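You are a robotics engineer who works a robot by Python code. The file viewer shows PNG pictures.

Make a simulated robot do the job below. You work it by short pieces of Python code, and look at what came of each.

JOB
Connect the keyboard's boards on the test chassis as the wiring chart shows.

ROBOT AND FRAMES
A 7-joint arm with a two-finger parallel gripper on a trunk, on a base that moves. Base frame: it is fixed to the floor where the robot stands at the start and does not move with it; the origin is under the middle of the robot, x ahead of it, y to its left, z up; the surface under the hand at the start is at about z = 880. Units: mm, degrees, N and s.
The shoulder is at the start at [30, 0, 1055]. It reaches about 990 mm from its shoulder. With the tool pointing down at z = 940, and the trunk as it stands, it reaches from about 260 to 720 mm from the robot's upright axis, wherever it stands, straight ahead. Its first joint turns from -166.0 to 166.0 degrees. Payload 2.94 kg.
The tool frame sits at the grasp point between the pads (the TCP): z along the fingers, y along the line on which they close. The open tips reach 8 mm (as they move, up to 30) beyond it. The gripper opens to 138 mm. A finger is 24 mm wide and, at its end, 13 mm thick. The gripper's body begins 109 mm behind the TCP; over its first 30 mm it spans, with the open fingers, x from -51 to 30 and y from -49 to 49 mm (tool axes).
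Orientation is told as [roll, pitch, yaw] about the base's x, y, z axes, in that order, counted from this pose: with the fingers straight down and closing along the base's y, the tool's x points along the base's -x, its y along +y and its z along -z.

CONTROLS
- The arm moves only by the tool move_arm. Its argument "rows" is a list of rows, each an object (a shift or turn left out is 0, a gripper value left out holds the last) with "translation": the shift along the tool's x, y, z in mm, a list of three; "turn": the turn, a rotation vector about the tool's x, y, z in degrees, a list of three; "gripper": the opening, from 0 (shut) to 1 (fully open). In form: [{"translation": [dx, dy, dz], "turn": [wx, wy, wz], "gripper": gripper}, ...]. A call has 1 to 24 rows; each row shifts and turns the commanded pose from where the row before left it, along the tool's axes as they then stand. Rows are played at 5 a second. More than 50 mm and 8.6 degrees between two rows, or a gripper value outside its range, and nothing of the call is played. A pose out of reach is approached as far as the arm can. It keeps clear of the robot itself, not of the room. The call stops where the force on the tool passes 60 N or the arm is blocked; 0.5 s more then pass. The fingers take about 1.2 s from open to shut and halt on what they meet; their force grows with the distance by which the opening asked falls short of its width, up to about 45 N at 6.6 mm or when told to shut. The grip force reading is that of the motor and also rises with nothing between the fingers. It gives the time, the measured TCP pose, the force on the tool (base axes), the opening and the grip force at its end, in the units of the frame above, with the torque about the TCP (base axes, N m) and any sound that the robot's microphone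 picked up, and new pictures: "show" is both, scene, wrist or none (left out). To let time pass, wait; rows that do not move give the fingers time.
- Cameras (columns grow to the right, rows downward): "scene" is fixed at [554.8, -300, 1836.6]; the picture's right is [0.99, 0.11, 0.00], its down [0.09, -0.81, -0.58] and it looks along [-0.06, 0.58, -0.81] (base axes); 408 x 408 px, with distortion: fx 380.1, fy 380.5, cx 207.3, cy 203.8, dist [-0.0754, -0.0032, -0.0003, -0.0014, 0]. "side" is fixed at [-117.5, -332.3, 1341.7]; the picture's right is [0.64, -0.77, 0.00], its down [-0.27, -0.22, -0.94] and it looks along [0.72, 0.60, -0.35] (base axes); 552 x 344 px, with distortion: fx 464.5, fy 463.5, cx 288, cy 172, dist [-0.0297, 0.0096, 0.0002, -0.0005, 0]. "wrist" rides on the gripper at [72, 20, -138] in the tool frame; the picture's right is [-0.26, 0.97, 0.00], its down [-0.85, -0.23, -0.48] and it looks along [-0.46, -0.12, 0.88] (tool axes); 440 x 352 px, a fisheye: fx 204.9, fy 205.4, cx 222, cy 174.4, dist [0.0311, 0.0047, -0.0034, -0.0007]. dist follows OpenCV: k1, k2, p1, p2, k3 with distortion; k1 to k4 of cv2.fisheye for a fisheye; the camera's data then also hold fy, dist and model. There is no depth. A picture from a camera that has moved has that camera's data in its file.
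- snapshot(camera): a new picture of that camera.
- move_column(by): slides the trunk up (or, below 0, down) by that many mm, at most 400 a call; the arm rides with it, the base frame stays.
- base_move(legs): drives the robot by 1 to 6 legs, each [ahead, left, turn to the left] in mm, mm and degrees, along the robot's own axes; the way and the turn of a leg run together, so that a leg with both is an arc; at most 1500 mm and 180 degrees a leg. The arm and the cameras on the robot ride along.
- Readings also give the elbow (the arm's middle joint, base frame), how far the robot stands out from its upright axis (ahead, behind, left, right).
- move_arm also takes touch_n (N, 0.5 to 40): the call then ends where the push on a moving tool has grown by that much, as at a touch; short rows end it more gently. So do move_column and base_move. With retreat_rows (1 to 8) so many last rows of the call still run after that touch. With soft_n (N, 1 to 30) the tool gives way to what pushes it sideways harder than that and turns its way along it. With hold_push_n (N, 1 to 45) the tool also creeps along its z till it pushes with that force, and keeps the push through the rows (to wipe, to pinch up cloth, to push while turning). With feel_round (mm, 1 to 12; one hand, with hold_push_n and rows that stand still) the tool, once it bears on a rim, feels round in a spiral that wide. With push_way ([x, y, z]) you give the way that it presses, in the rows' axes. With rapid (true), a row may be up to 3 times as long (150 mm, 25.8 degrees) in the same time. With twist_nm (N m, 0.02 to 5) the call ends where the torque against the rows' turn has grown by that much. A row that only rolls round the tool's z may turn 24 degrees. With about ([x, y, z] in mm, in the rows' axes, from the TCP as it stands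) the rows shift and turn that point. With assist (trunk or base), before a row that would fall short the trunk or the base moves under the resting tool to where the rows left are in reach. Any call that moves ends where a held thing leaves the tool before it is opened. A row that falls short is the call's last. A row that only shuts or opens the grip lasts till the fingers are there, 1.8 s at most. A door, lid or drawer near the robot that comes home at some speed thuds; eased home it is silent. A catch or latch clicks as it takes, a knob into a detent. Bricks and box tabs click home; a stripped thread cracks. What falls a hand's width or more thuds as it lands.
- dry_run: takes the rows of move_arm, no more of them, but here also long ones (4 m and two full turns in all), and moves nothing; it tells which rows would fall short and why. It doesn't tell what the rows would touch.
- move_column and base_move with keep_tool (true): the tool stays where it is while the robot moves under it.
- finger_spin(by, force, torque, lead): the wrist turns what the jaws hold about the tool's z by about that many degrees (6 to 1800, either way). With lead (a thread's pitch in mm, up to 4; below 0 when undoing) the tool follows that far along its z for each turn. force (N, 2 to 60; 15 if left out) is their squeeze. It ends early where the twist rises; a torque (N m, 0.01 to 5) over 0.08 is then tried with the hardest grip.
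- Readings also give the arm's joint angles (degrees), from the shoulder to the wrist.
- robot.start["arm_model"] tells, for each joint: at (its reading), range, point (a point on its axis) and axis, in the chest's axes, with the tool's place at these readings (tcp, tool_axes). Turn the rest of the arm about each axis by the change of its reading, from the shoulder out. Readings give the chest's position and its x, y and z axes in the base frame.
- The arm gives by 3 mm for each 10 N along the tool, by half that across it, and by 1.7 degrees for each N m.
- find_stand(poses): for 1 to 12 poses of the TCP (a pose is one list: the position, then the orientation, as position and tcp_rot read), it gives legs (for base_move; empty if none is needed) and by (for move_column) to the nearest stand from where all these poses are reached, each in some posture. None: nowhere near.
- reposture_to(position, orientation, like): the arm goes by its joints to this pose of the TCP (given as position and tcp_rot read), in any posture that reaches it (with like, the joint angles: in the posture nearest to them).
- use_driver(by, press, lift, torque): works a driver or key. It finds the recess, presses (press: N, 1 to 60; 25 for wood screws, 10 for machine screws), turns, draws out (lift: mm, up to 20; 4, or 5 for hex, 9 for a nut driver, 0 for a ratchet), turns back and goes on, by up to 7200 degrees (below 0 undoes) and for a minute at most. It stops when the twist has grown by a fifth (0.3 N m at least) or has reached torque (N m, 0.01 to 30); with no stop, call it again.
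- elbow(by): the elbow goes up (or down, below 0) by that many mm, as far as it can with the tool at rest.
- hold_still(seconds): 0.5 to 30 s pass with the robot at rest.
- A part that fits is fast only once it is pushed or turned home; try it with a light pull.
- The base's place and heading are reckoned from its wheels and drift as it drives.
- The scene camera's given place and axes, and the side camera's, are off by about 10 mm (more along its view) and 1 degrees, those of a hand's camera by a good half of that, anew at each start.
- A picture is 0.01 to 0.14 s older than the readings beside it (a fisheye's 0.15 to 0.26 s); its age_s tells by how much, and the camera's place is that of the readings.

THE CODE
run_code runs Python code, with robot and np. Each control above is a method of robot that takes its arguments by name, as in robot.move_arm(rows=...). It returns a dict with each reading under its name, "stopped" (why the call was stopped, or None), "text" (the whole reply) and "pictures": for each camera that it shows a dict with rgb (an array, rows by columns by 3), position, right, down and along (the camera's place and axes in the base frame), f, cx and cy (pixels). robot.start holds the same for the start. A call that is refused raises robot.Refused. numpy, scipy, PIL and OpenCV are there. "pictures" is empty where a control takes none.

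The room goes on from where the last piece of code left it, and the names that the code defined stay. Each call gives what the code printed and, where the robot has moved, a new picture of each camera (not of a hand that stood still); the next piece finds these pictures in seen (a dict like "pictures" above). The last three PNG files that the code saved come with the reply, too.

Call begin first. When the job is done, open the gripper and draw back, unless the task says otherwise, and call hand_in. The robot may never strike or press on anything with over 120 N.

Request:
begin()

```text
The code runs in /workdir/runs/start0.
time_s: 0.0
position: [425.6, 83.4, 1180.8]
tcp_rot: [0.1, 0.1, 0.0]
force: [0.1, 0.4, -0.3]
moment: [-0.01, -0.02, 0.01]
finger_gap: 138.0
finger_force: 0.0
joint angles: [6.5, 3.3, 19.4, 85.8, -1.1, 91.1, 12.9]
elbow: [81.4, 6.0, 1410.4]
trunk travel left (down, up): [-275.0, 179.0]
robot x, y, heading: [-3.0, -1.3, -0.0]
stands out: [475.0, 283.0, 283.0, 283.0]
chest position: [-0.9, 0.5, 1055.2]
chest axes: [[1.0, 0.0, 0.0], [0.0, 1.0, 0.0], [0.0, 0.0, 1.0]]
at 0 s; pictures: scene, wrist, side
```

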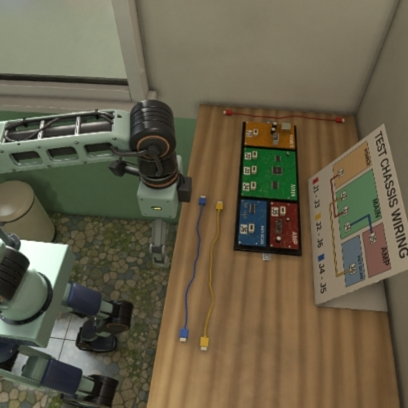

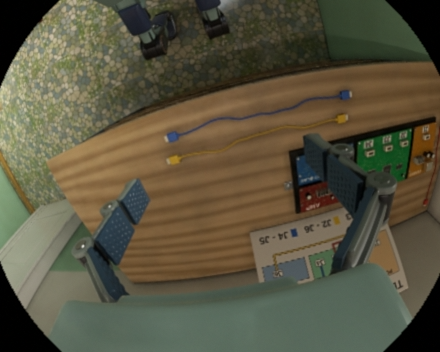

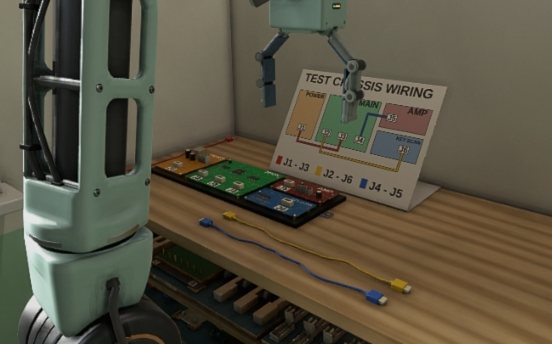

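```python
import numpy as np, cv2
from PIL import Image
print(robot.start.keys())
print({k:v for k,v in robot.start.items() if k not in('pictures','text')})
P=robot.start['pictures']
for k,v in P.items():
    print(k,{a:b for a,b in v.items() if a!='rgb'})
def save(img,name,s=3,box=None):
    if box is not None: img=img[box[1]:box[3],box[0]:box[2]]
    Image.fromarray(cv2.resize(np.ascontiguousarray(img),None,fx=s,fy=s,interpolation=cv2.INTER_CUBIC)).save(name)
save(P['scene']['rgb'],'a.png',4,(160,90,408,370))
save(P['side']['rgb'],'b.png',4,(140,50,460,320))
save(P['wrist']['rgb'],'c.png',3)
```

```text
dict_keys(['stopped', 'text', 'time_s', 'position', 'tcp_rot', 'force', 'moment', 'finger_gap', 'finger_force', 'joint angles', 'elbow', 'trunk travel left (down, up)', 'robot x, y, heading', 'stands out', 'chest position', 'chest axes', 'pictures', 'arm_model'])
{'stopped': None, 'time_s': 0.0, 'position': [425.6, 83.4, 1180.8], 'tcp_rot': [0.1, 0.1, 0.0], 'force': [0.1, 0.4, -0.3], 'moment': [-0.01, -0.02, 0.01], 'finger_gap': 138.0, 'finger_force': 0.0, 'joint angles': [6.5, 3.3, 19.4, 85.8, -1.1, 91.1, 12.9], 'elbow': [81.4, 6.0, 1410.4], 'trunk travel left (down, up)': [-275.0, 179.0], 'robot x, y, heading': [-3.0, -1.3, -0.0], 'stands out': [475.0, 283.0, 283.0, 283.0], 'chest position': [-0.9, 0.5, 1055.2], 'chest axes': [[1.0, 0.0, 0.0], [0.0, 1.0, 0.0], [0.0, 0.0, 1.0]], 'arm_model': {'at': [6.45, 3.31, 19.42, 85.75, -1.1, 91.13, 12.91], 'range': [[-164.0, 164.0], [-84.0, 118.0], [-147.0, 147.0], [2.0, 147.0], [-164.0, 164.0], [-115.0, 115.0], [-172.0, 172.0]], 'point': [[30.0, 0.0, -140.0], [30.0, 0.0, 0.0], [36.2, -0.7, 107.8], [83.9, 5.3, 357.5], [192.6, 29.6, 393.9], [424.5, 82.7, 398.6], [424.5, 82.7, 328.6]], 'axis': [[0.0, 0.0, -1.0], [0.1124, 0.9937, 0.0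], [0.0574, -0.0065, 0.9983], [-0.2238, 0.9745, 0.0192], [0.9745, 0.2234, 0.0197], [-0.2234, 0.9747, 0.0], [0.0, 0.0, -1.0]], 'slides': [False, False, False, False, False, False, False], 'tcp': [424.5, 82.7, 126.6], 'tool_axes': [[-1.0, 0.0, 0.0], [0.0, 1.0, 0.0], [0.0, 0.0, -1.0]]}}
scene {'position': array([ 554.8, -300. , 1836.6]), 'right': array([0.9939, 0.1102, 0.    ]), 'down': array([ 0.0896, -0.8078, -0.5826]), 'along': array([-0.0642,  0.579 , -0.8128]), 'f': 380.1, 'cx': 207.3, 'cy': 203.8, 'fy': 380.5, 'dist': array([-0.0754, -0.0032, -0.0003, -0.0014,  0.    ]), 'model': 'radial', 'age_s': 0.085}
wrist {'position': array([ 352. ,  102.5, 1320. ]), 'right': array([2.634e-01, 9.647e-01, 5.000e-04]), 'down': array([ 0.8479, -0.2317,  0.4769]), 'along': array([ 0.4602, -0.1252, -0.879 ]), 'f': 204.9, 'cx': 222.0, 'cy': 174.4, 'fy': 205.4, 'dist': array([ 0.0311,  0.0047, -0.0034, -0.0007]), 'model': 'fisheye', 'age_s': 0.219}
side {'position': array([-117.5, -332.3, 1341.7]), 'right': array([ 0.642 , -0.7667,  0.    ]), 'down': array([-0.2685, -0.2249, -0.9366]), 'along': array([ 0.7181,  0.6013, -0.3503]), 'f': 464.5, 'cx': 288.0, 'cy': 172.0, 'fy': 463.5, 'dist': array([-0.0297,  0.0096,  0.0002, -0.0005,  0.    ]), 'model': 'radial', 'age_s': 0.066}
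at 0 s; pictures: a.png, b.png, c.png
```

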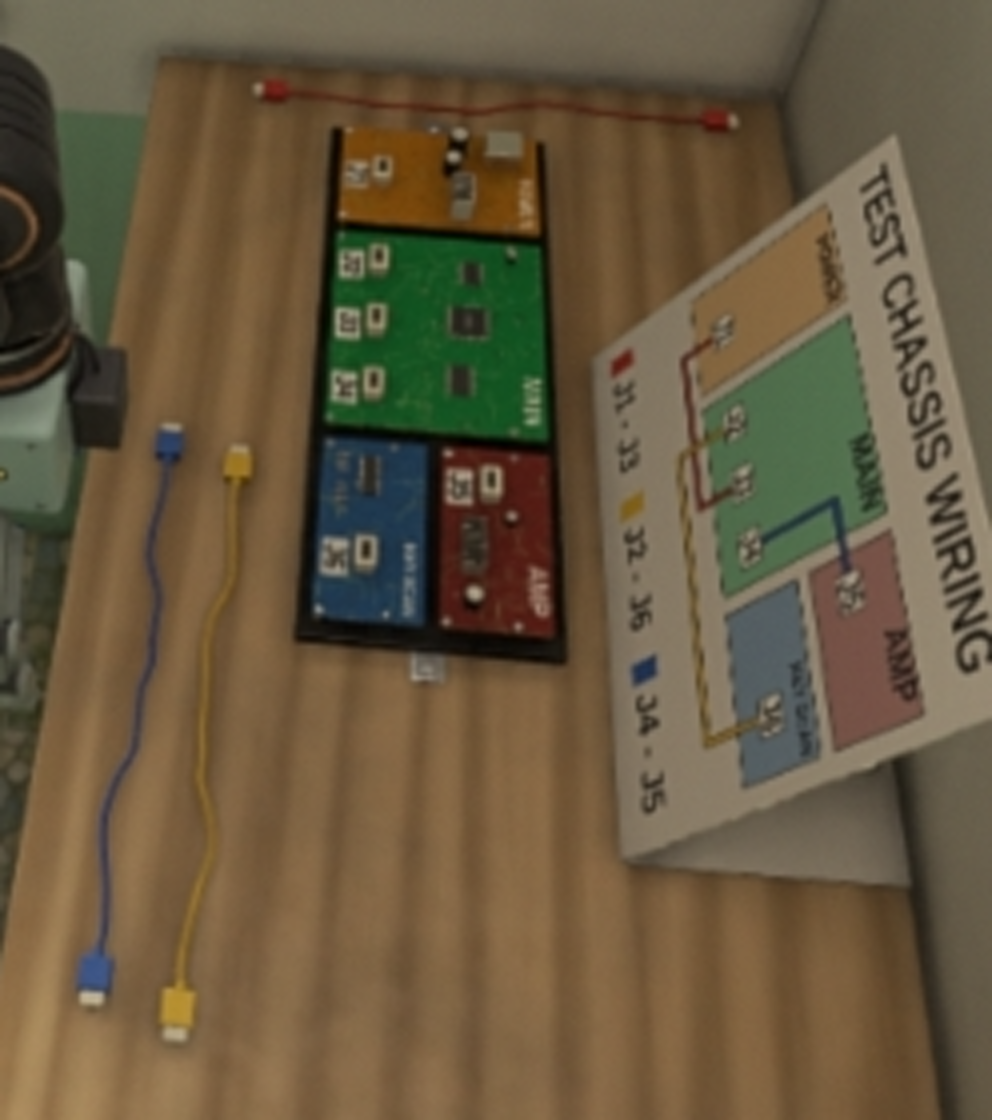

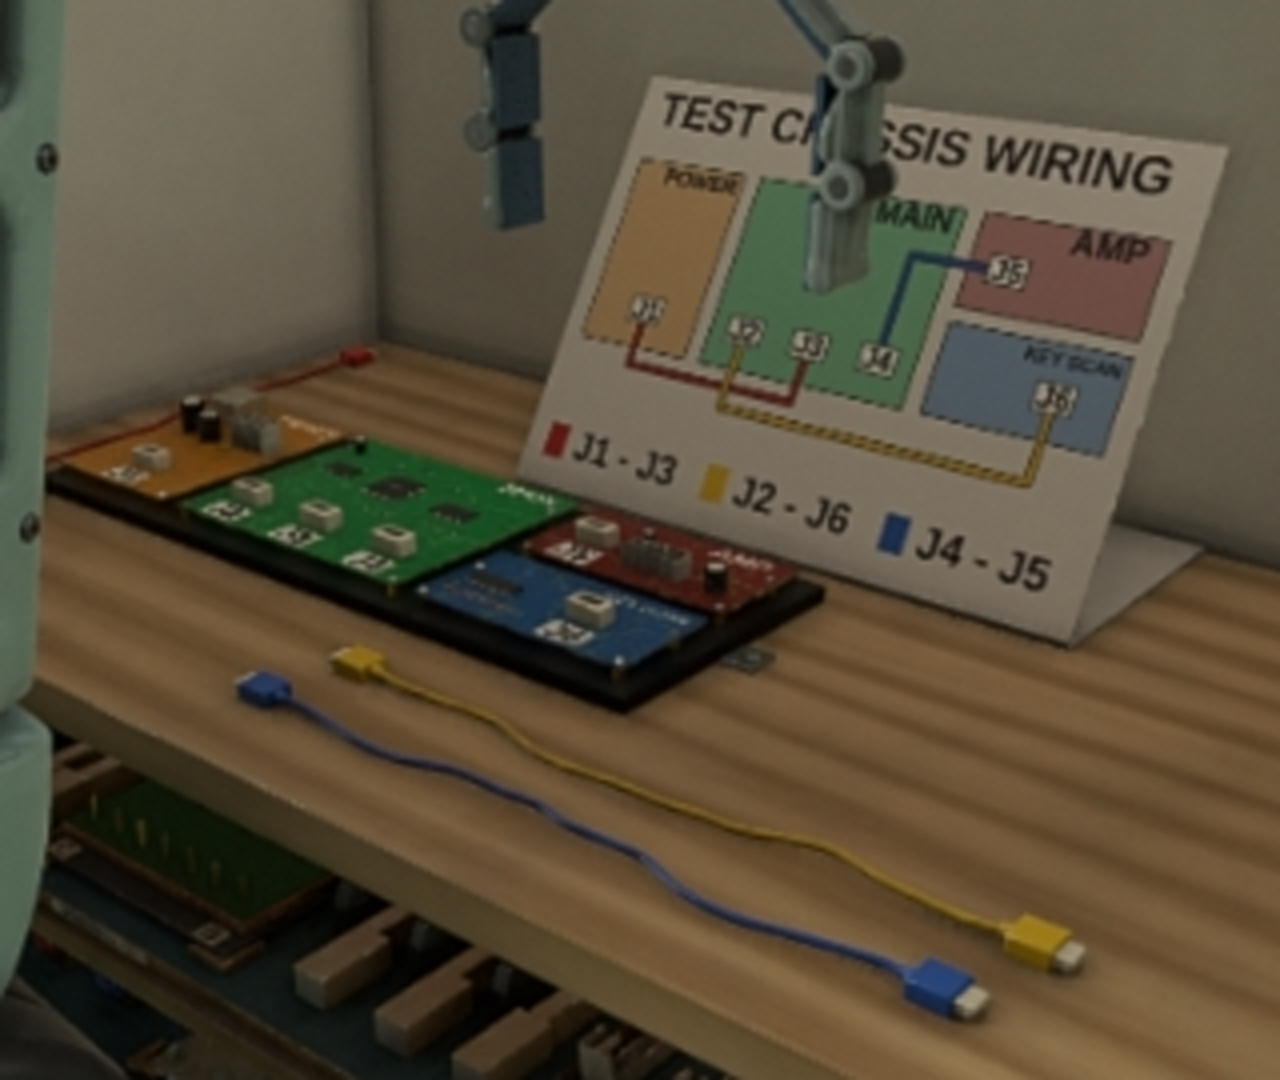

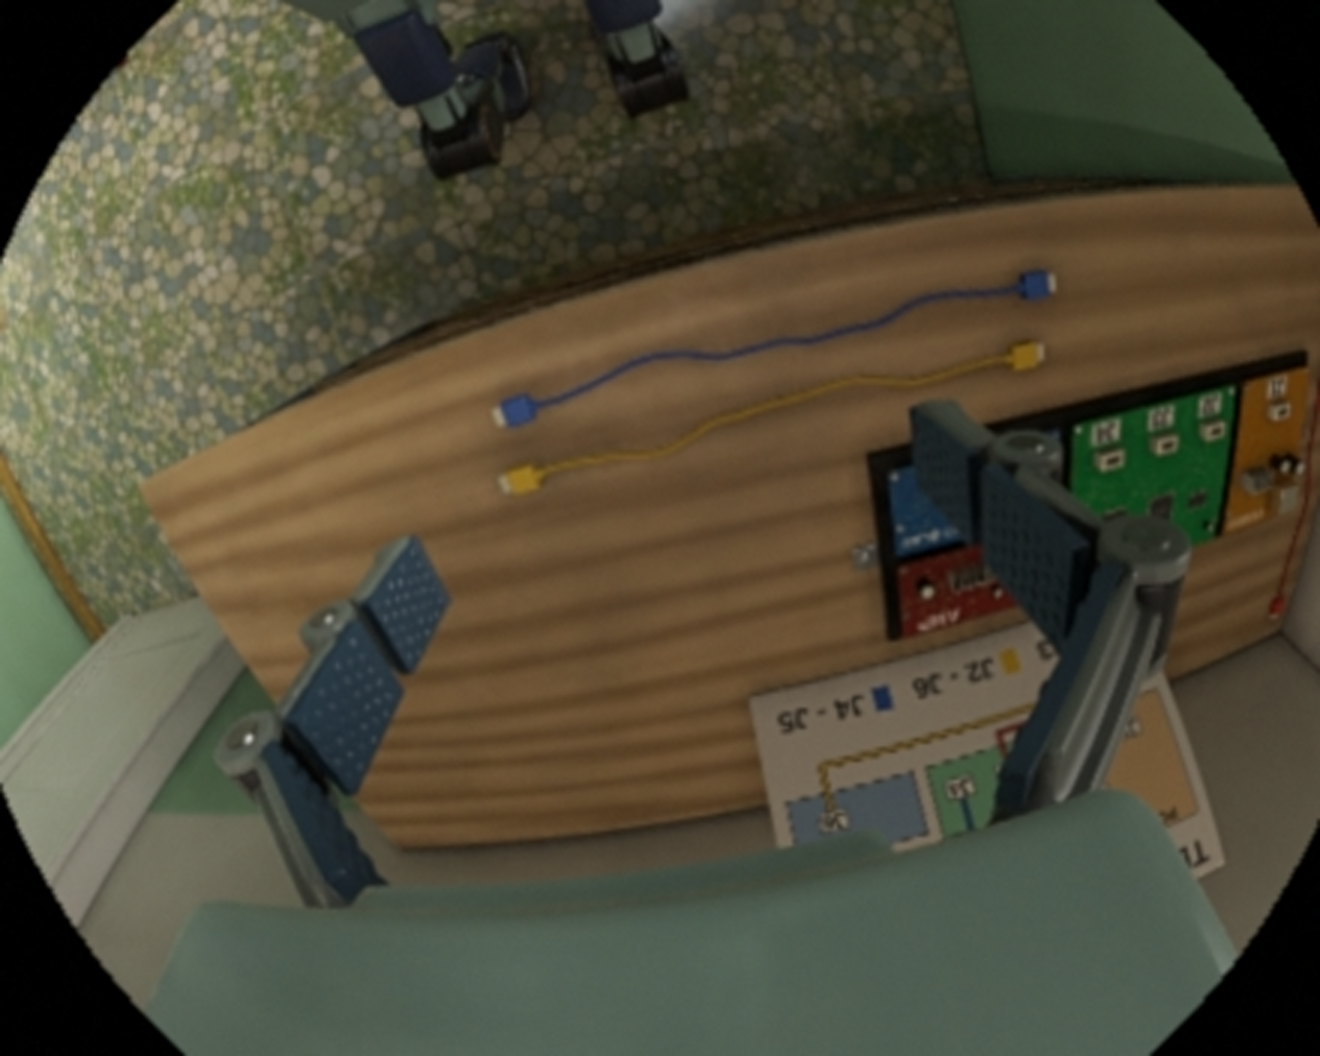

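```python
from scipy.spatial.transform import Rotation as Rot
def ray(c,u,v):
    K=np.array([[c['f'],0,c['cx']],[0,c['fy'],c['cy']],[0,0,1.]])
    p=np.array([[[u,v]]],float)
    if c['model']=='fisheye': q=cv2.fisheye.undistortPoints(p,K,np.array(c['dist'],float))[0,0]
    else: q=cv2.undistortPoints(p,K,np.array(c['dist'],float))[0,0]
    d=q[0]*c['right']+q[1]*c['down']+c['along']
    return d/np.linalg.norm(d)
def onz(c,u,v,z):
    d=ray(c,u,v); return c['position']+d*(z-c['position'][2])/d[2]
def proj(c,X):
    X=np.atleast_2d(np.array(X,float))-c['position']
    Xc=np.stack([X@c['right'],X@c['down'],X@c['along']],1)
    K=np.array([[c['f'],0,c['cx']],[0,c['fy'],c['cy']],[0,0,1.]])
    if c['model']=='fisheye':
        r=np.hypot(Xc[:,0],Xc[:,1])+1e-12; th=np.arctan2(r,Xc[:,2]); k=c['dist']
        td=th*(1+k[0]*th**2+k[1]*th**4+k[2]*th**6+k[3]*th**8)
        return np.stack([c['f']*td*Xc[:,0]/r+c['cx'],c['fy']*td*Xc[:,1]/r+c['cy']],1)
    return cv2.projectPoints(Xc,np.zeros(3),np.zeros(3),K,np.array(c['dist'],float))[0][:,0]
def tri(obs):
    A=np.zeros((3,3));b=np.zeros(3)
    for c,u,v in obs:
        d=ray(c,u,v);M=np.eye(3)-np.outer(d,d);A+=M;b+=M@c['position']
    X=np.linalg.solve(A,b)
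    return X,[np.round(proj(c,X)[0]-[u,v],1) for c,u,v in obs]
np.set_printoptions(precision=2,suppress=True)
sc=P['scene'];sd=P['side'];wr=P['wrist']
def S(u,v): return (sc,160+(u+.5)/4-.5,90+(v+.5)/4-.5)
def D(u,v): return (sd,140+(u+.5)/4-.5,50+(v+.5)/4-.5)
def W(u,v): return (wr,(u+.5)/3-.5,(v+.5)/3-.5)
pts={'blueR':[S(95,972),D(940,985),W(516,410)],'yelR':[S(178,1005),D(1036,940),W(522,479)],
'blueL':[S(170,443),D(264,688),W(1035,286)],'yelL':[S(237,464),D(360,660),W(1026,356)],
'J1':[S(383,164),D(151,450),W(1280,411)],'J2':[S(379,256),D(252,485),W(1214,431)],'J3':[S(377,316),D(321,509),W(1167,445)],'J4':[S(375,380),D(394,533),W(1113,461)],
'J5':[S(492,480),D(598,524)],'J6':[S(366,549),D(591,600)],'redFar':[S(718,121),D(356,356),W(1277,606)],
'chartBR':[S(622,860),D(1069,645),W(752,698)],'chartTR':[S(1030,700),D(1227,148)],'chartTL':[S(893,135),D(653,76),W(1224,865)],'chartBL':[S(594,360),D(519,472)]}
for k,o in pts.items(): print(k,*tri(o))
print(onz(*S(272,91),885))
for p in [(160,60),(780,95),(0,1000),(915,885)]: print(onz(*S(*p),880))
```

```text
blueR [458.49 -32.99 893.81] [array([-3.1,  3.2]), array([-0.1, -2.3]), array([3.7, 1. ])]
yelR [511.84 -48.06 894.13] [array([-3. ,  3.5]), array([-0.1, -2.2]), array([3.7, 0.9])]
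blueL [458.11 376.27 889.98] [array([-1.9,  2.3]), array([1.6, 1.1]), array([4.7, 1.3])]
yelL [511.99 360.61 892.24] [array([-1.6,  2.4]), array([0.9, 0.8]), array([4.1, 1.4])]
J1 [611.38 674.89 913.82] [array([-0.8,  2.4]), array([0.3, 2.1]), array([3.9, 1.9])]
J2 [611.14 566.56 914.81] [array([-1. ,  2.1]), array([0.7, 1.9]), array([3.8, 1.7])]
J3 [611.74 501.35 914.98] [array([-1.1,  2.1]), array([0.5, 1.6]), array([3.6, 1.8])]
J4 [612.17 435.48 915.99] [array([-1.3,  2.1]), array([0.7, 1.4]), array([3.7, 1.8])]
J5 [706.07 355.59 918.43] [array([0.2, 0.6]), array([-0.6, -0.3])]
J6 [616.24 286.07 917.24] [array([0.2, 0.7]), array([-0.7, -0.4])]
redFar [921.54 801.47 887.36] [array([-0.5,  1.6]), array([0.2, 1.7]), array([2.2, 1.4])]
chartBR [790.78  76.2  889.57] [array([-1.4,  3.1]), array([-0.5, -0.5]), array([2.3, 1. ])]
chartTR [ 943.34   79.32 1152.62] [array([0.5, 1.6]), array([-1.3, -0.5])]
chartTL [ 938.5   496.04 1151.66] [array([-0. ,  1.8]), array([0.1, 1.3]), array([2.1, 1.2])]
chartBL [792.59 499.8  894.94] [array([0.1, 0.4]), array([-0.4, -0.2])]
[509.   804.12 885.  ]
[398.69 842.31 880.  ]
[991.05 864.21 880.  ]
[407.35 -44.31 880.  ]
[991.96  89.41 880.  ]
at 0 s; pictures: none, as the robot has not moved
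```

```python
R0=np.diag([-1.,1,-1])
def Rof(rpy): return Rot.from_euler('xyz',rpy,degrees=True).as_matrix()@R0
def rpyof(R): return Rot.from_matrix(R@R0.T).as_euler('xyz',degrees=True)
ST={'r':robot.start}
def upd(r):
    if 'position' in r: ST['r']=r
    return r
def cur():
    r=ST['r']; return np.array(r['position'],float),Rof(r['tcp_rot'])
def mkrows(wps,p=None,R=None,step=40,ang=7.5,grip=None):
    if p is None: p,R=cur()
    rows=[]
    for (p1,R1) in wps:
        p1=np.array(p1,float)
        if R1 is None: R1=R
        rv=Rot.from_matrix(R.T@R1).as_rotvec()
        n=int(max(1,np.ceil(np.linalg.norm(p1-p)/step),np.ceil(np.degrees(np.linalg.norm(rv))/ang)))
        d=(p1-p)/n; dR=Rot.from_rotvec(rv/n).as_matrix()
        for i in range(n):
            row={'translation':[float(x) for x in R.T@d],'turn':[float(x) for x in np.degrees(rv/n)]}
            if grip is not None: row['gripper']=grip
            rows.append(row); R=R@dR
        p=p1
    return rows
def brief(r):
    print('t',r.get('time_s'),'pos',r.get('position'),'rot',r.get('tcp_rot'),'F',r.get('force'),'M',r.get('moment'),'gap',r.get('finger_gap'),'ff',r.get('finger_force'),'stop',r.get('stopped'))
    known=('time_s','position','tcp_rot','force','moment','finger_gap','finger_force','joint angles','elbow','trunk travel','robot x','stands out','chest')
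    for l in r['text'].split('\n'):
        if not l.startswith(known): print('   >',l)
def go(p,R=None,step=40,ang=7.5,grip=None,quiet=False,**kw):
    return path([(p,R)],step,ang,grip,quiet,**kw)
def path(wps,step=40,ang=7.5,grip=None,quiet=False,**kw):
    rows=mkrows(wps,step=step,ang=ang,grip=grip)
    for i in range(0,len(rows),24):
        r=upd(robot.move_arm(rows=rows[i:i+24],**kw))
        if r['stopped']: break
    if not quiet or r['stopped']: brief(r)
    return r
def grip(mm,quiet=False):
    r=upd(robot.move_arm(rows=[{'gripper':float(mm)/138}]))
    if not quiet: brief(r)
    return r
def snap(cam='wrist'):
    r=robot.snapshot(camera=cam)
    c=dict(r['pictures'][cam]); c['tcp']=cur(); return c
for uv in [(20,250),(50,235),(100,218),(170,222)]: print(uv,onz(sc,*uv,0))
print(onz(sc,15,195,400))
save(sc['rgb'],'a.png',3)
```

```text
(20, 250) [-590.78  579.18    0.  ]
(50, 235) [-454.15  693.13    0.  ]
(100, 218) [-199.54  838.48    0.  ]
(170, 222) [210.74 856.8    0.  ]
[-485.03  672.93  400.  ]
at 0 s; pictures: a.png
```

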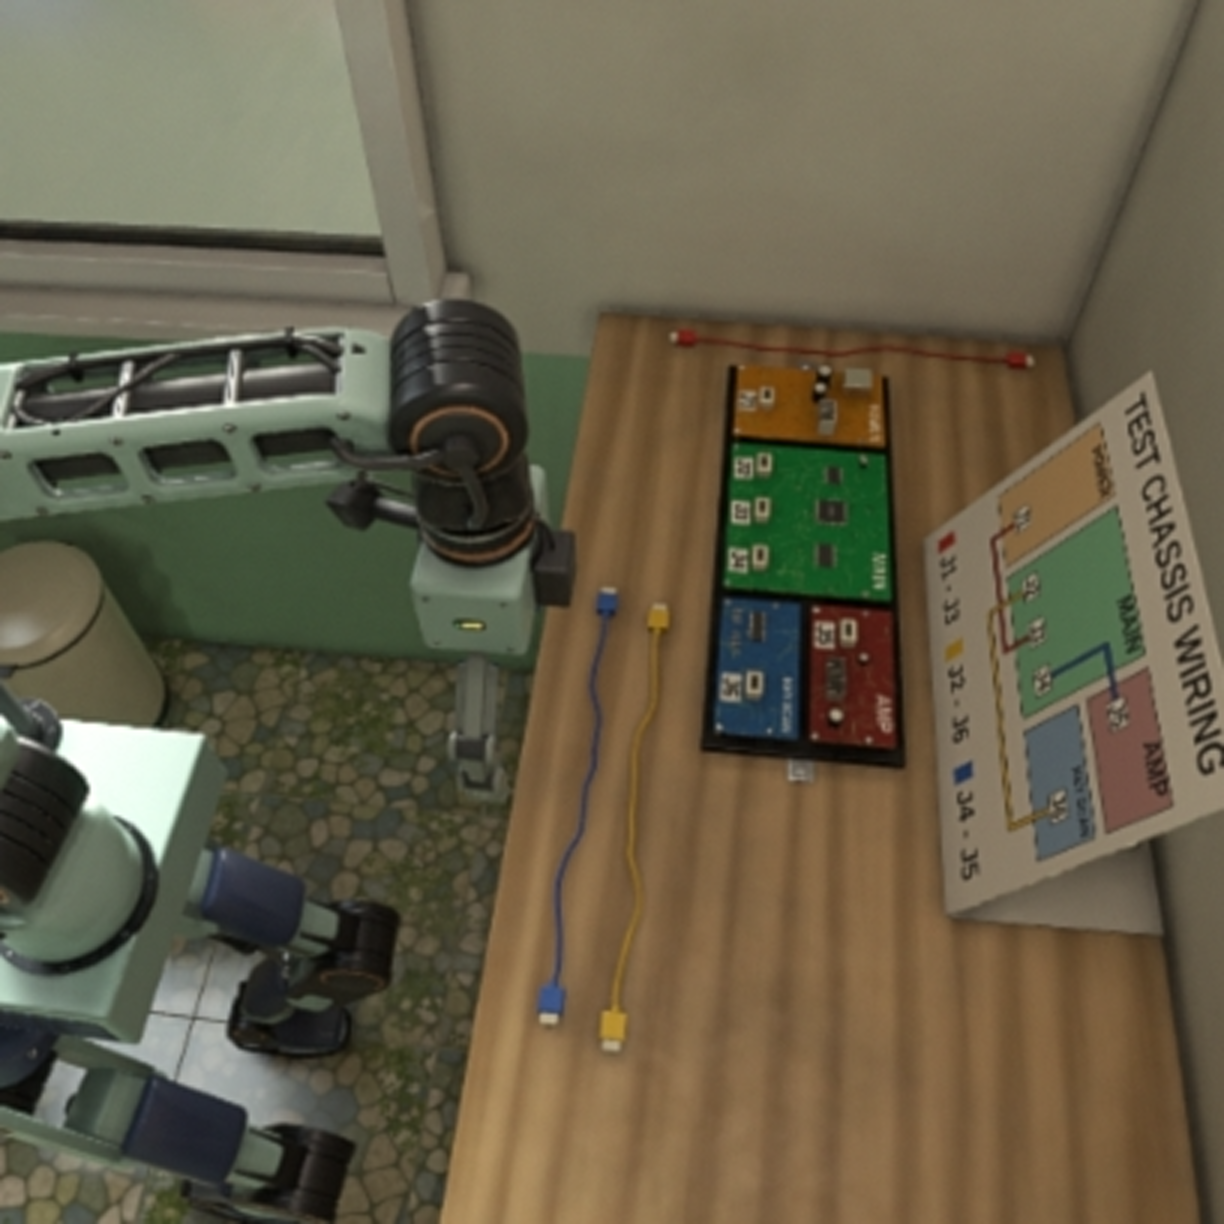

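```python
r=upd(robot.base_move(legs=[[0,330,0]])); print(r['text'])
```

```text
time_s: 3.5
position: [426.1, 401.8, 1181.1]
tcp_rot: [0.1, 0.1, -0.1]
force: [0.4, 0.2, -0.2]
moment: [0.03, 0.01, -0.04]
finger_gap: 138.0
finger_force: 0.0
joint angles: [6.4, 3.3, 19.4, 85.7, -1.1, 91.1, 12.9]
elbow: [86.4, 323.1, 1411.1]
trunk travel left (down, up): [-275.0, 179.0]
robot x, y, heading: [2.3, 322.6, -0.3]
stands out: [476.0, 283.0, 283.0, 283.0]
chest position: [1.9, 319.7, 1055.5]
chest axes: [[1.0, -0.0023, 0.0], [0.0023, 1.0, 0.0003], [0.0, -0.0003, 1.0]]
at 3 s; pictures: scene, wrist, side
```

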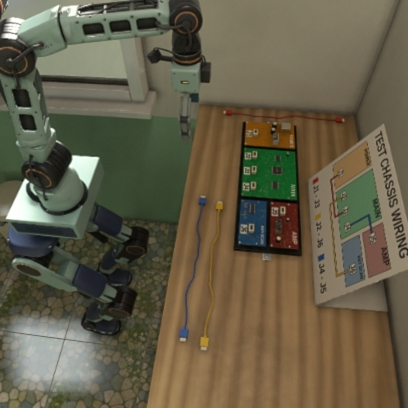

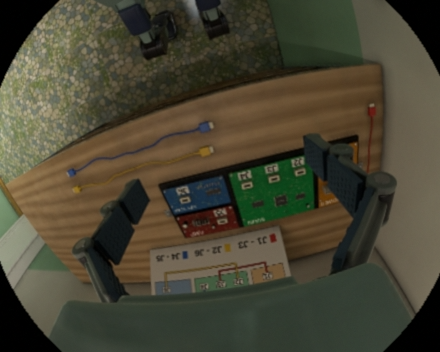

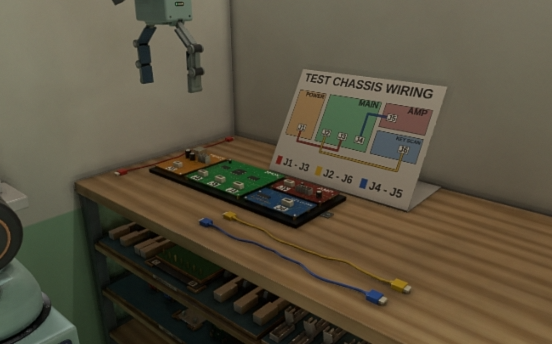

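```python
V={}
go([560,370,1000],Rof([0,0,0])); V['a']=snap()
go([620,480,975],Rof([0,0,0])); V['b']=snap()
print(ST['r']['text'])
save(V['a']['rgb'],'a.png',3); save(V['b']['rgb'],'b.png',3)
```

```text
t 5.1 pos [560.3, 370.7, 1001.3] rot [0.1, 0.2, -0.1] F [-0.4, 0.0, 0.0] M [-0.04, -0.02, 0.0] gap 138.0 ff 0.1 stop None
   > joints allow a turn about the tool's z of: [210.0, -220.0]
t 6.3 pos [621.3, 480.3, 974.5] rot [-0.3, -0.1, -0.2] F [-0.3, 0.2, -0.2] M [-0.01, -0.01, 0.0] gap 138.0 ff 0.2 stop None
   > joints allow a turn about the tool's z of: [170.0, -210.0]
time_s: 6.3
position: [621.3, 480.3, 974.5]
tcp_rot: [-0.3, -0.1, -0.2]
force: [-0.3, 0.2, -0.2]
moment: [-0.01, -0.01, 0.0]
finger_gap: 138.0
finger_force: 0.2
joint angles: [-7.0, 42.0, 15.5, 63.5, -10.9, 75.8, 21.5]
elbow: [292.3, 360.7, 1301.3]
joints allow a turn about the tool's z of: [170.0, -210.0]
trunk travel left (down, up): [-275.0, 179.0]
robot x, y, heading: [2.3, 322.8, -0.3]
stands out: [669.0, 283.0, 283.0, 283.0]
chest position: [1.6, 319.9, 1055.5]
chest axes: [[1.0, -0.0023, 0.0003], [0.0023, 1.0, 0.0003], [-0.0003, -0.0003, 1.0]]
at 6 s; pictures: scene, wrist, side, a.png, b.png
```

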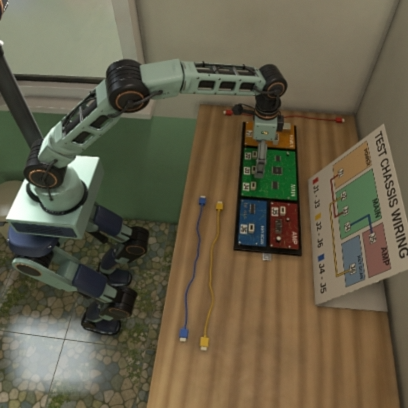

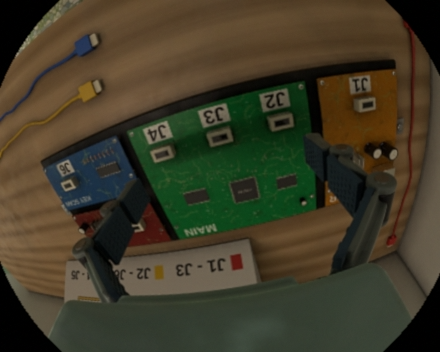

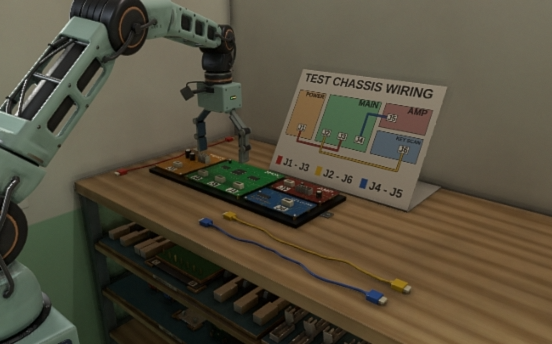

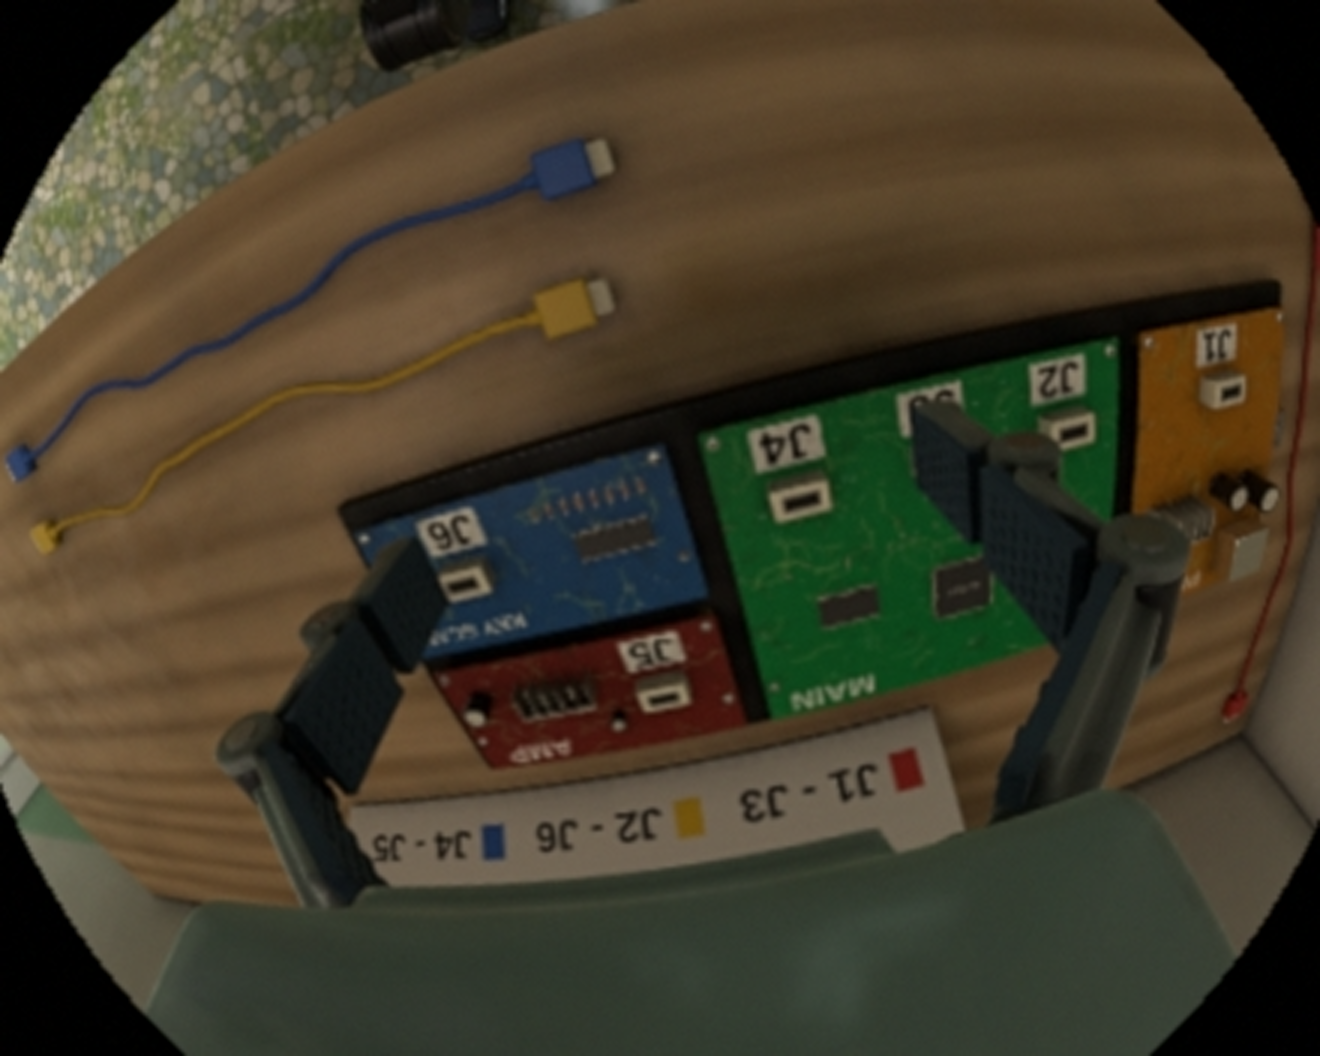

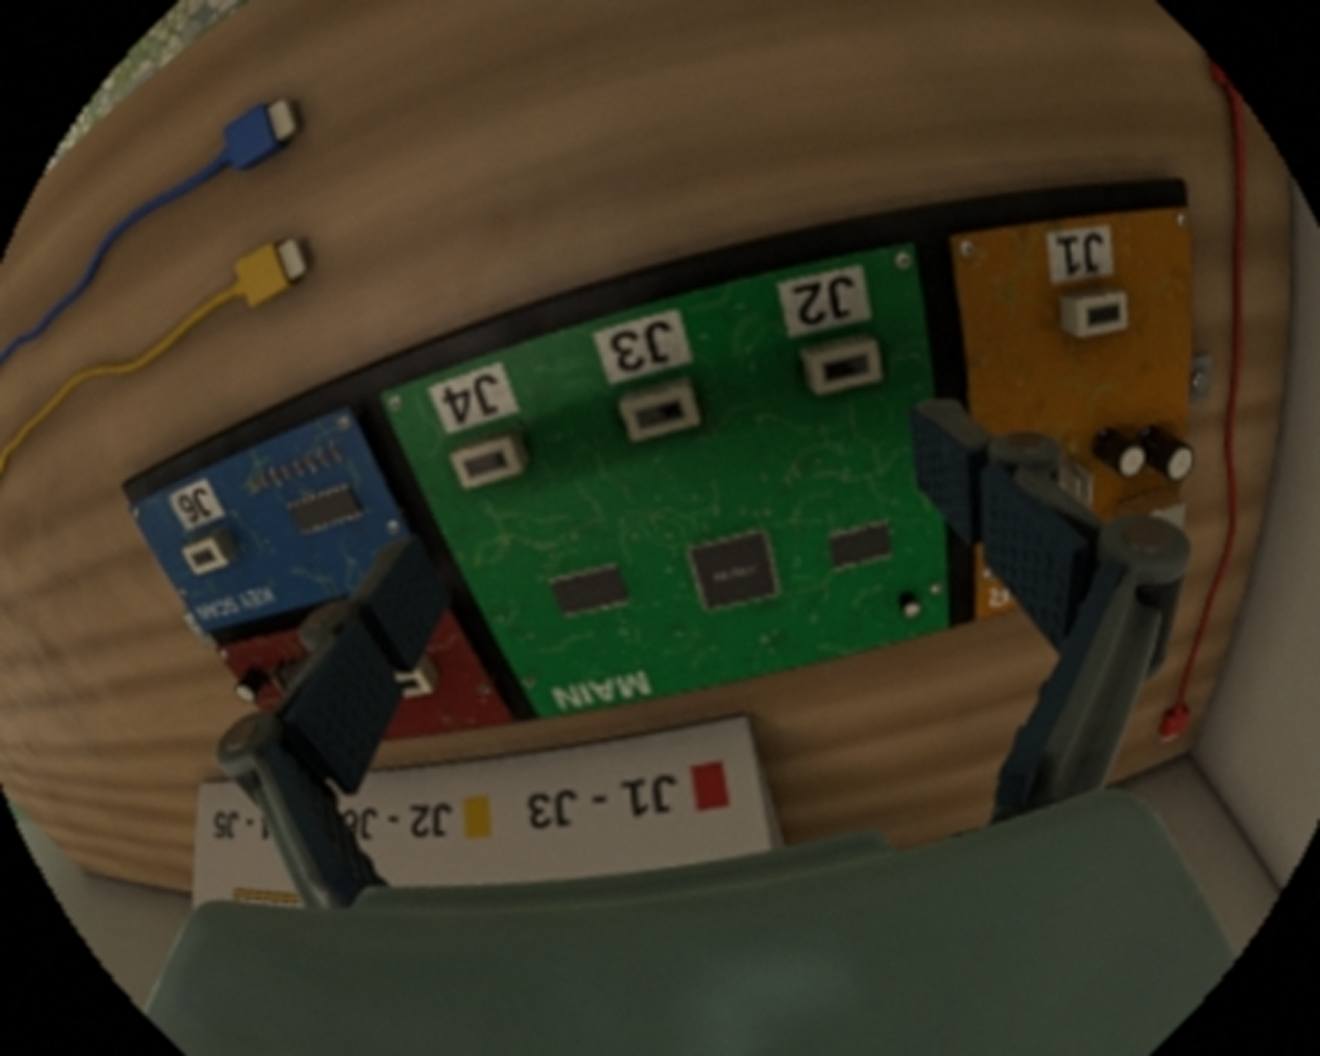

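```python
go([640,480,1010],Rof([0,-45,0]))
go([690,480,965],Rof([0,-45,0])); V['c']=snap()
print(ST['r']['joint angles'], V['c']['position'])
save(V['c']['rgb'],'a.png',3)
```

```text
t 8.0 pos [639.1, 479.3, 1009.7] rot [0.1, -45.1, 0.2] F [0.5, 0.3, 0.2] M [0.0, 0.03, 0.04] gap 138.0 ff 0.1 stop None
   > joints allow a turn about the tool's z of: [210.0, -250.0]
t 8.8 pos [689.1, 479.3, 965.2] rot [0.0, -45.0, 0.2] F [0.7, 0.8, 0.9] M [0.03, 0.05, 0.02] gap 138.0 ff 0.1 stop None
   > joints allow a turn about the tool's z of: [210.0, -260.0]
[-27.7, 28.9, -11.4, 101.4, -49.1, 10.8, 64.9] [ 541.5  497.1 1012.2]
at 9 s; pictures: scene, wrist, side, a.png
```

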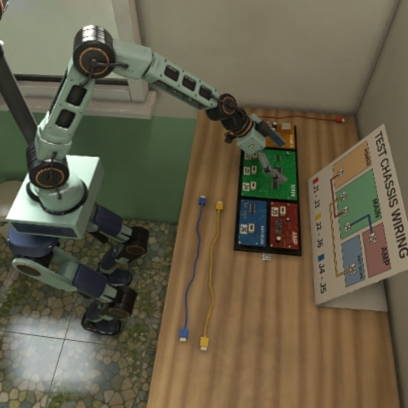

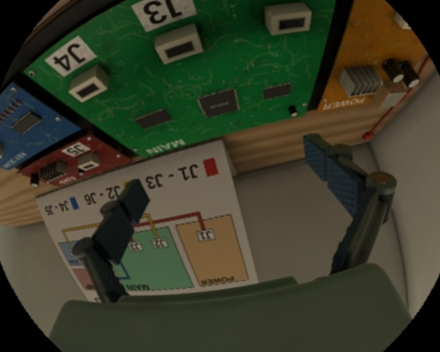

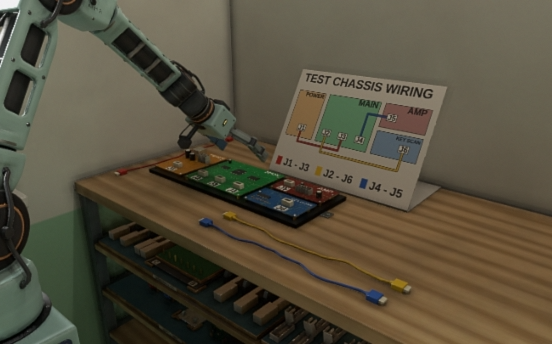

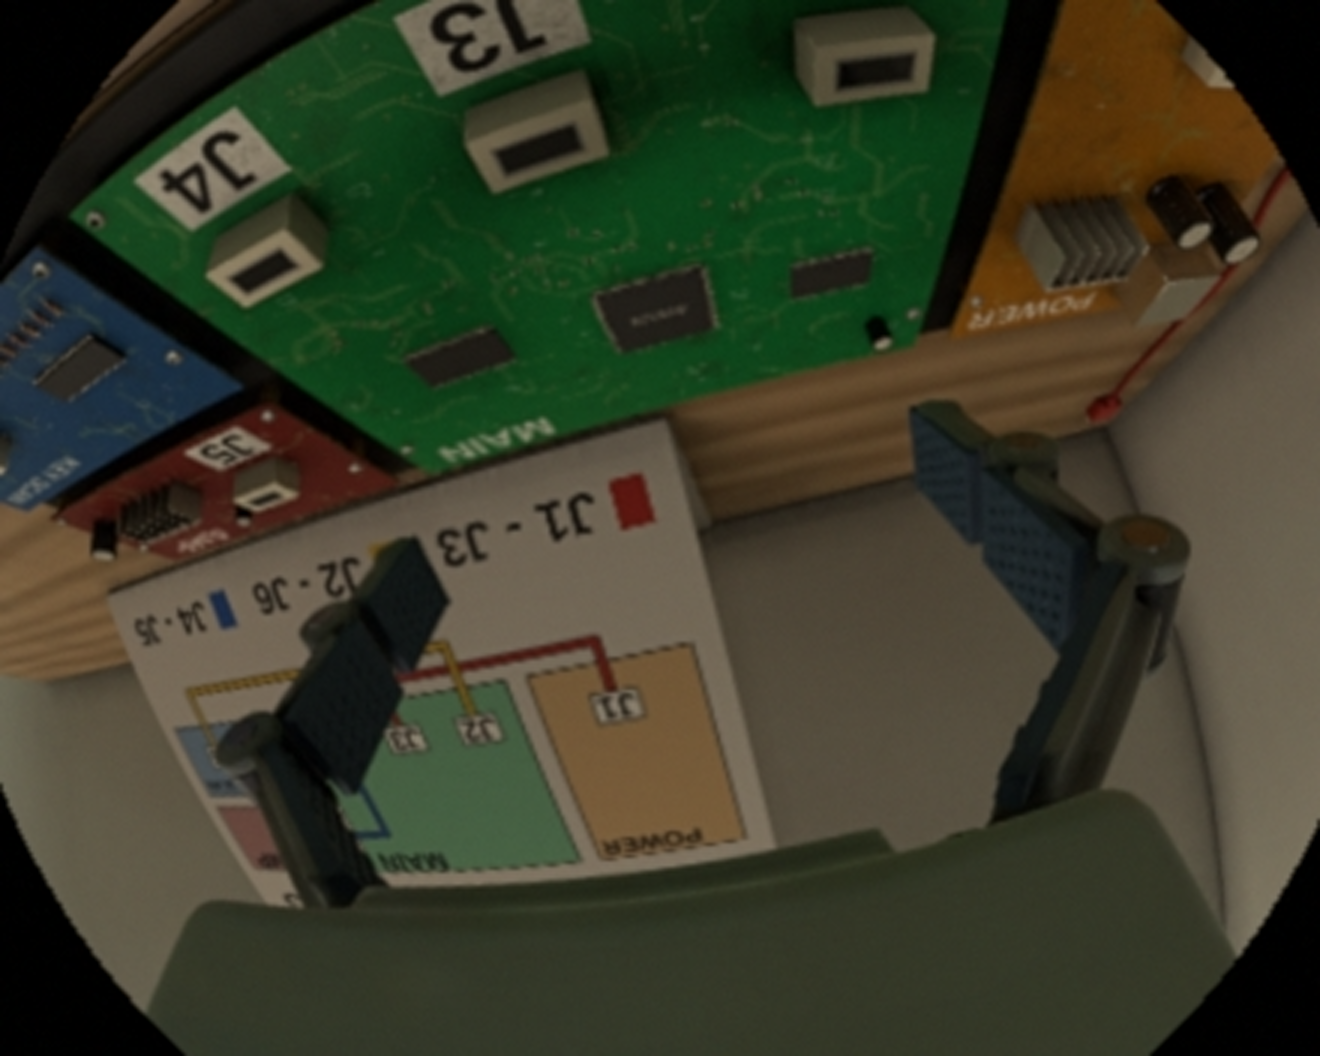

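```python
go([620,480,1040],Rof([0,-20,0]))
r=upd(robot.move_column(by=-120,keep_tool=True)); print(r['text'])
```

```text
t 10.0 pos [620.5, 479.9, 1040.1] rot [-0.2, -20.1, 0.3] F [0.3, -0.2, -0.5] M [0.0, 0.0, -0.01] gap 138.0 ff 0.0 stop None
   > joints allow a turn about the tool's z of: [190.0, -220.0]
time_s: 12.2
position: [621.0, 478.1, 1040.5]
tcp_rot: [-0.2, -20.1, -0.2]
force: [-0.7, 0.6, 0.3]
moment: [-0.01, -0.01, 0.01]
finger_gap: 138.0
finger_force: 0.1
joint angles: [-5.0, 23.8, 20.1, 66.1, -16.4, 73.1, 24.7]
elbow: [203.0, 348.1, 1253.3]
trunk travel left (down, up): [-155.0, 299.0]
robot x, y, heading: [2.3, 322.8, -0.3]
stands out: [633.0, 283.0, 283.0, 283.0]
chest position: [1.9, 319.5, 936.4]
chest axes: [[1.0, -0.0022, 0.0], [0.0022, 1.0, 0.0], [0.0, 0.0, 1.0]]
at 12 s; pictures: scene, wrist, side
```

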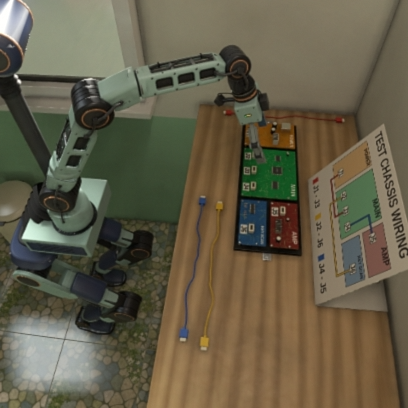

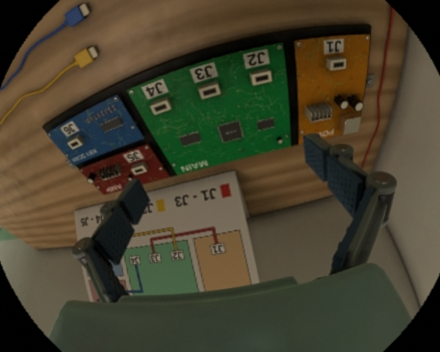

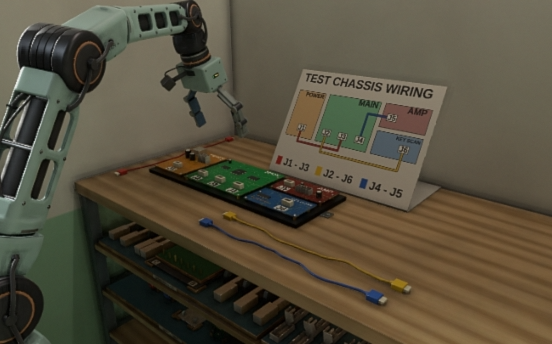

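```python
def settle(n=2):
    return upd(robot.move_arm(rows=[{} for _ in range(n)]))
def Ry(yaw,pitch=0,roll=0): return Rof([roll,pitch,yaw])
CAL=[]
poses=[([640,500,975],Ry(0)),([640,600,985],Ry(0,-20)),([660,640,970],Ry(0,-45)),([660,500,970],Ry(0,-45)),([660,400,970],Ry(0,-45)),([660,290,970],Ry(0,-45)),([680,330,975],Ry(0,-15)),
([620,380,985],Ry(45)),([620,450,985],Ry(90)),([620,520,985],Ry(90,-25)),([620,480,990],Ry(0)),([620,500,985],Ry(-50)),([620,450,985],Ry(-90)),([620,440,985],Ry(-90,25))]
for p,R in poses:
    r=go(p,R,quiet=True)
    if r['stopped']: break
    r=settle(); CAL.append(snap()); print(r['position'],r['tcp_rot'],r['joint angles'])
im=np.vstack([np.hstack([CAL[min(i*4+j,len(CAL)-1)]['rgb'] for j in range(4)]) for i in range(4)])
save(im,'a.png',1)
```

```text
[639.3, 501.4, 973.8] [0.4, -0.1, 0.0] [-11.8, 50.8, 18.5, 27.7, -14.3, 102.3, 20.5]
[639.4, 600.1, 984.6] [-0.1, -19.9, 0.3] [-20.5, 36.2, 16.0, 54.8, -20.6, 73.6, 34.8]
[661.0, 640.1, 969.8] [-0.2, -44.8, 0.0] [-33.2, 27.9, 4.6, 79.8, -42.8, 42.0, 61.4]
[660.4, 498.9, 970.1] [-0.1, -44.9, 0.0] [-19.3, 16.8, 3.9, 96.5, -36.8, 29.1, 49.1]
[659.5, 400.9, 970.6] [-0.2, -45.1, 0.2] [-4.7, 12.6, 6.9, 102.5, -24.5, 22.2, 29.8]
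[660.0, 289.6, 967.9] [0.2, -45.1, -0.1] [18.5, 12.2, 16.7, 103.8, -2.1, 19.5, -2.0]
[679.8, 331.2, 975.9] [0.2, -15.1, -0.2] [7.9, 34.2, 16.7, 58.4, -10.8, 73.5, 6.6]
[620.8, 379.2, 984.0] [0.0, 0.0, 45.1] [5.3, 38.7, 24.4, 49.2, -15.0, 94.5, -32.4]
[619.9, 450.2, 985.0] [-0.1, 0.2, 89.9] [0.1, 42.1, 31.4, 44.6, -20.8, 97.2, -68.6]
[619.9, 519.6, 984.8] [0.2, -25.0, 89.9] [11.8, 42.2, 43.8, 53.7, -4.5, 83.5, -68.7]
[620.4, 481.2, 991.5] [0.0, -0.3, 0.1] [-9.1, 42.8, 17.0, 39.4, -11.7, 98.5, 19.7]
[618.7, 498.7, 984.8] [-0.2, -0.1, -50.0] [-14.0, 44.0, 8.5, 37.8, -6.0, 98.8, 69.3]
[619.6, 450.0, 985.6] [-0.4, 0.1, -90.1] [-11.9, 40.3, 1.5, 43.9, -0.8, 96.1, 102.9]
[620.4, 440.8, 985.1] [0.3, 25.1, -89.8] [5.6, 35.9, 11.9, 56.1, 18.1, 86.7, 93.0]
at 40 s; pictures: scene, wrist, side, a.png
```

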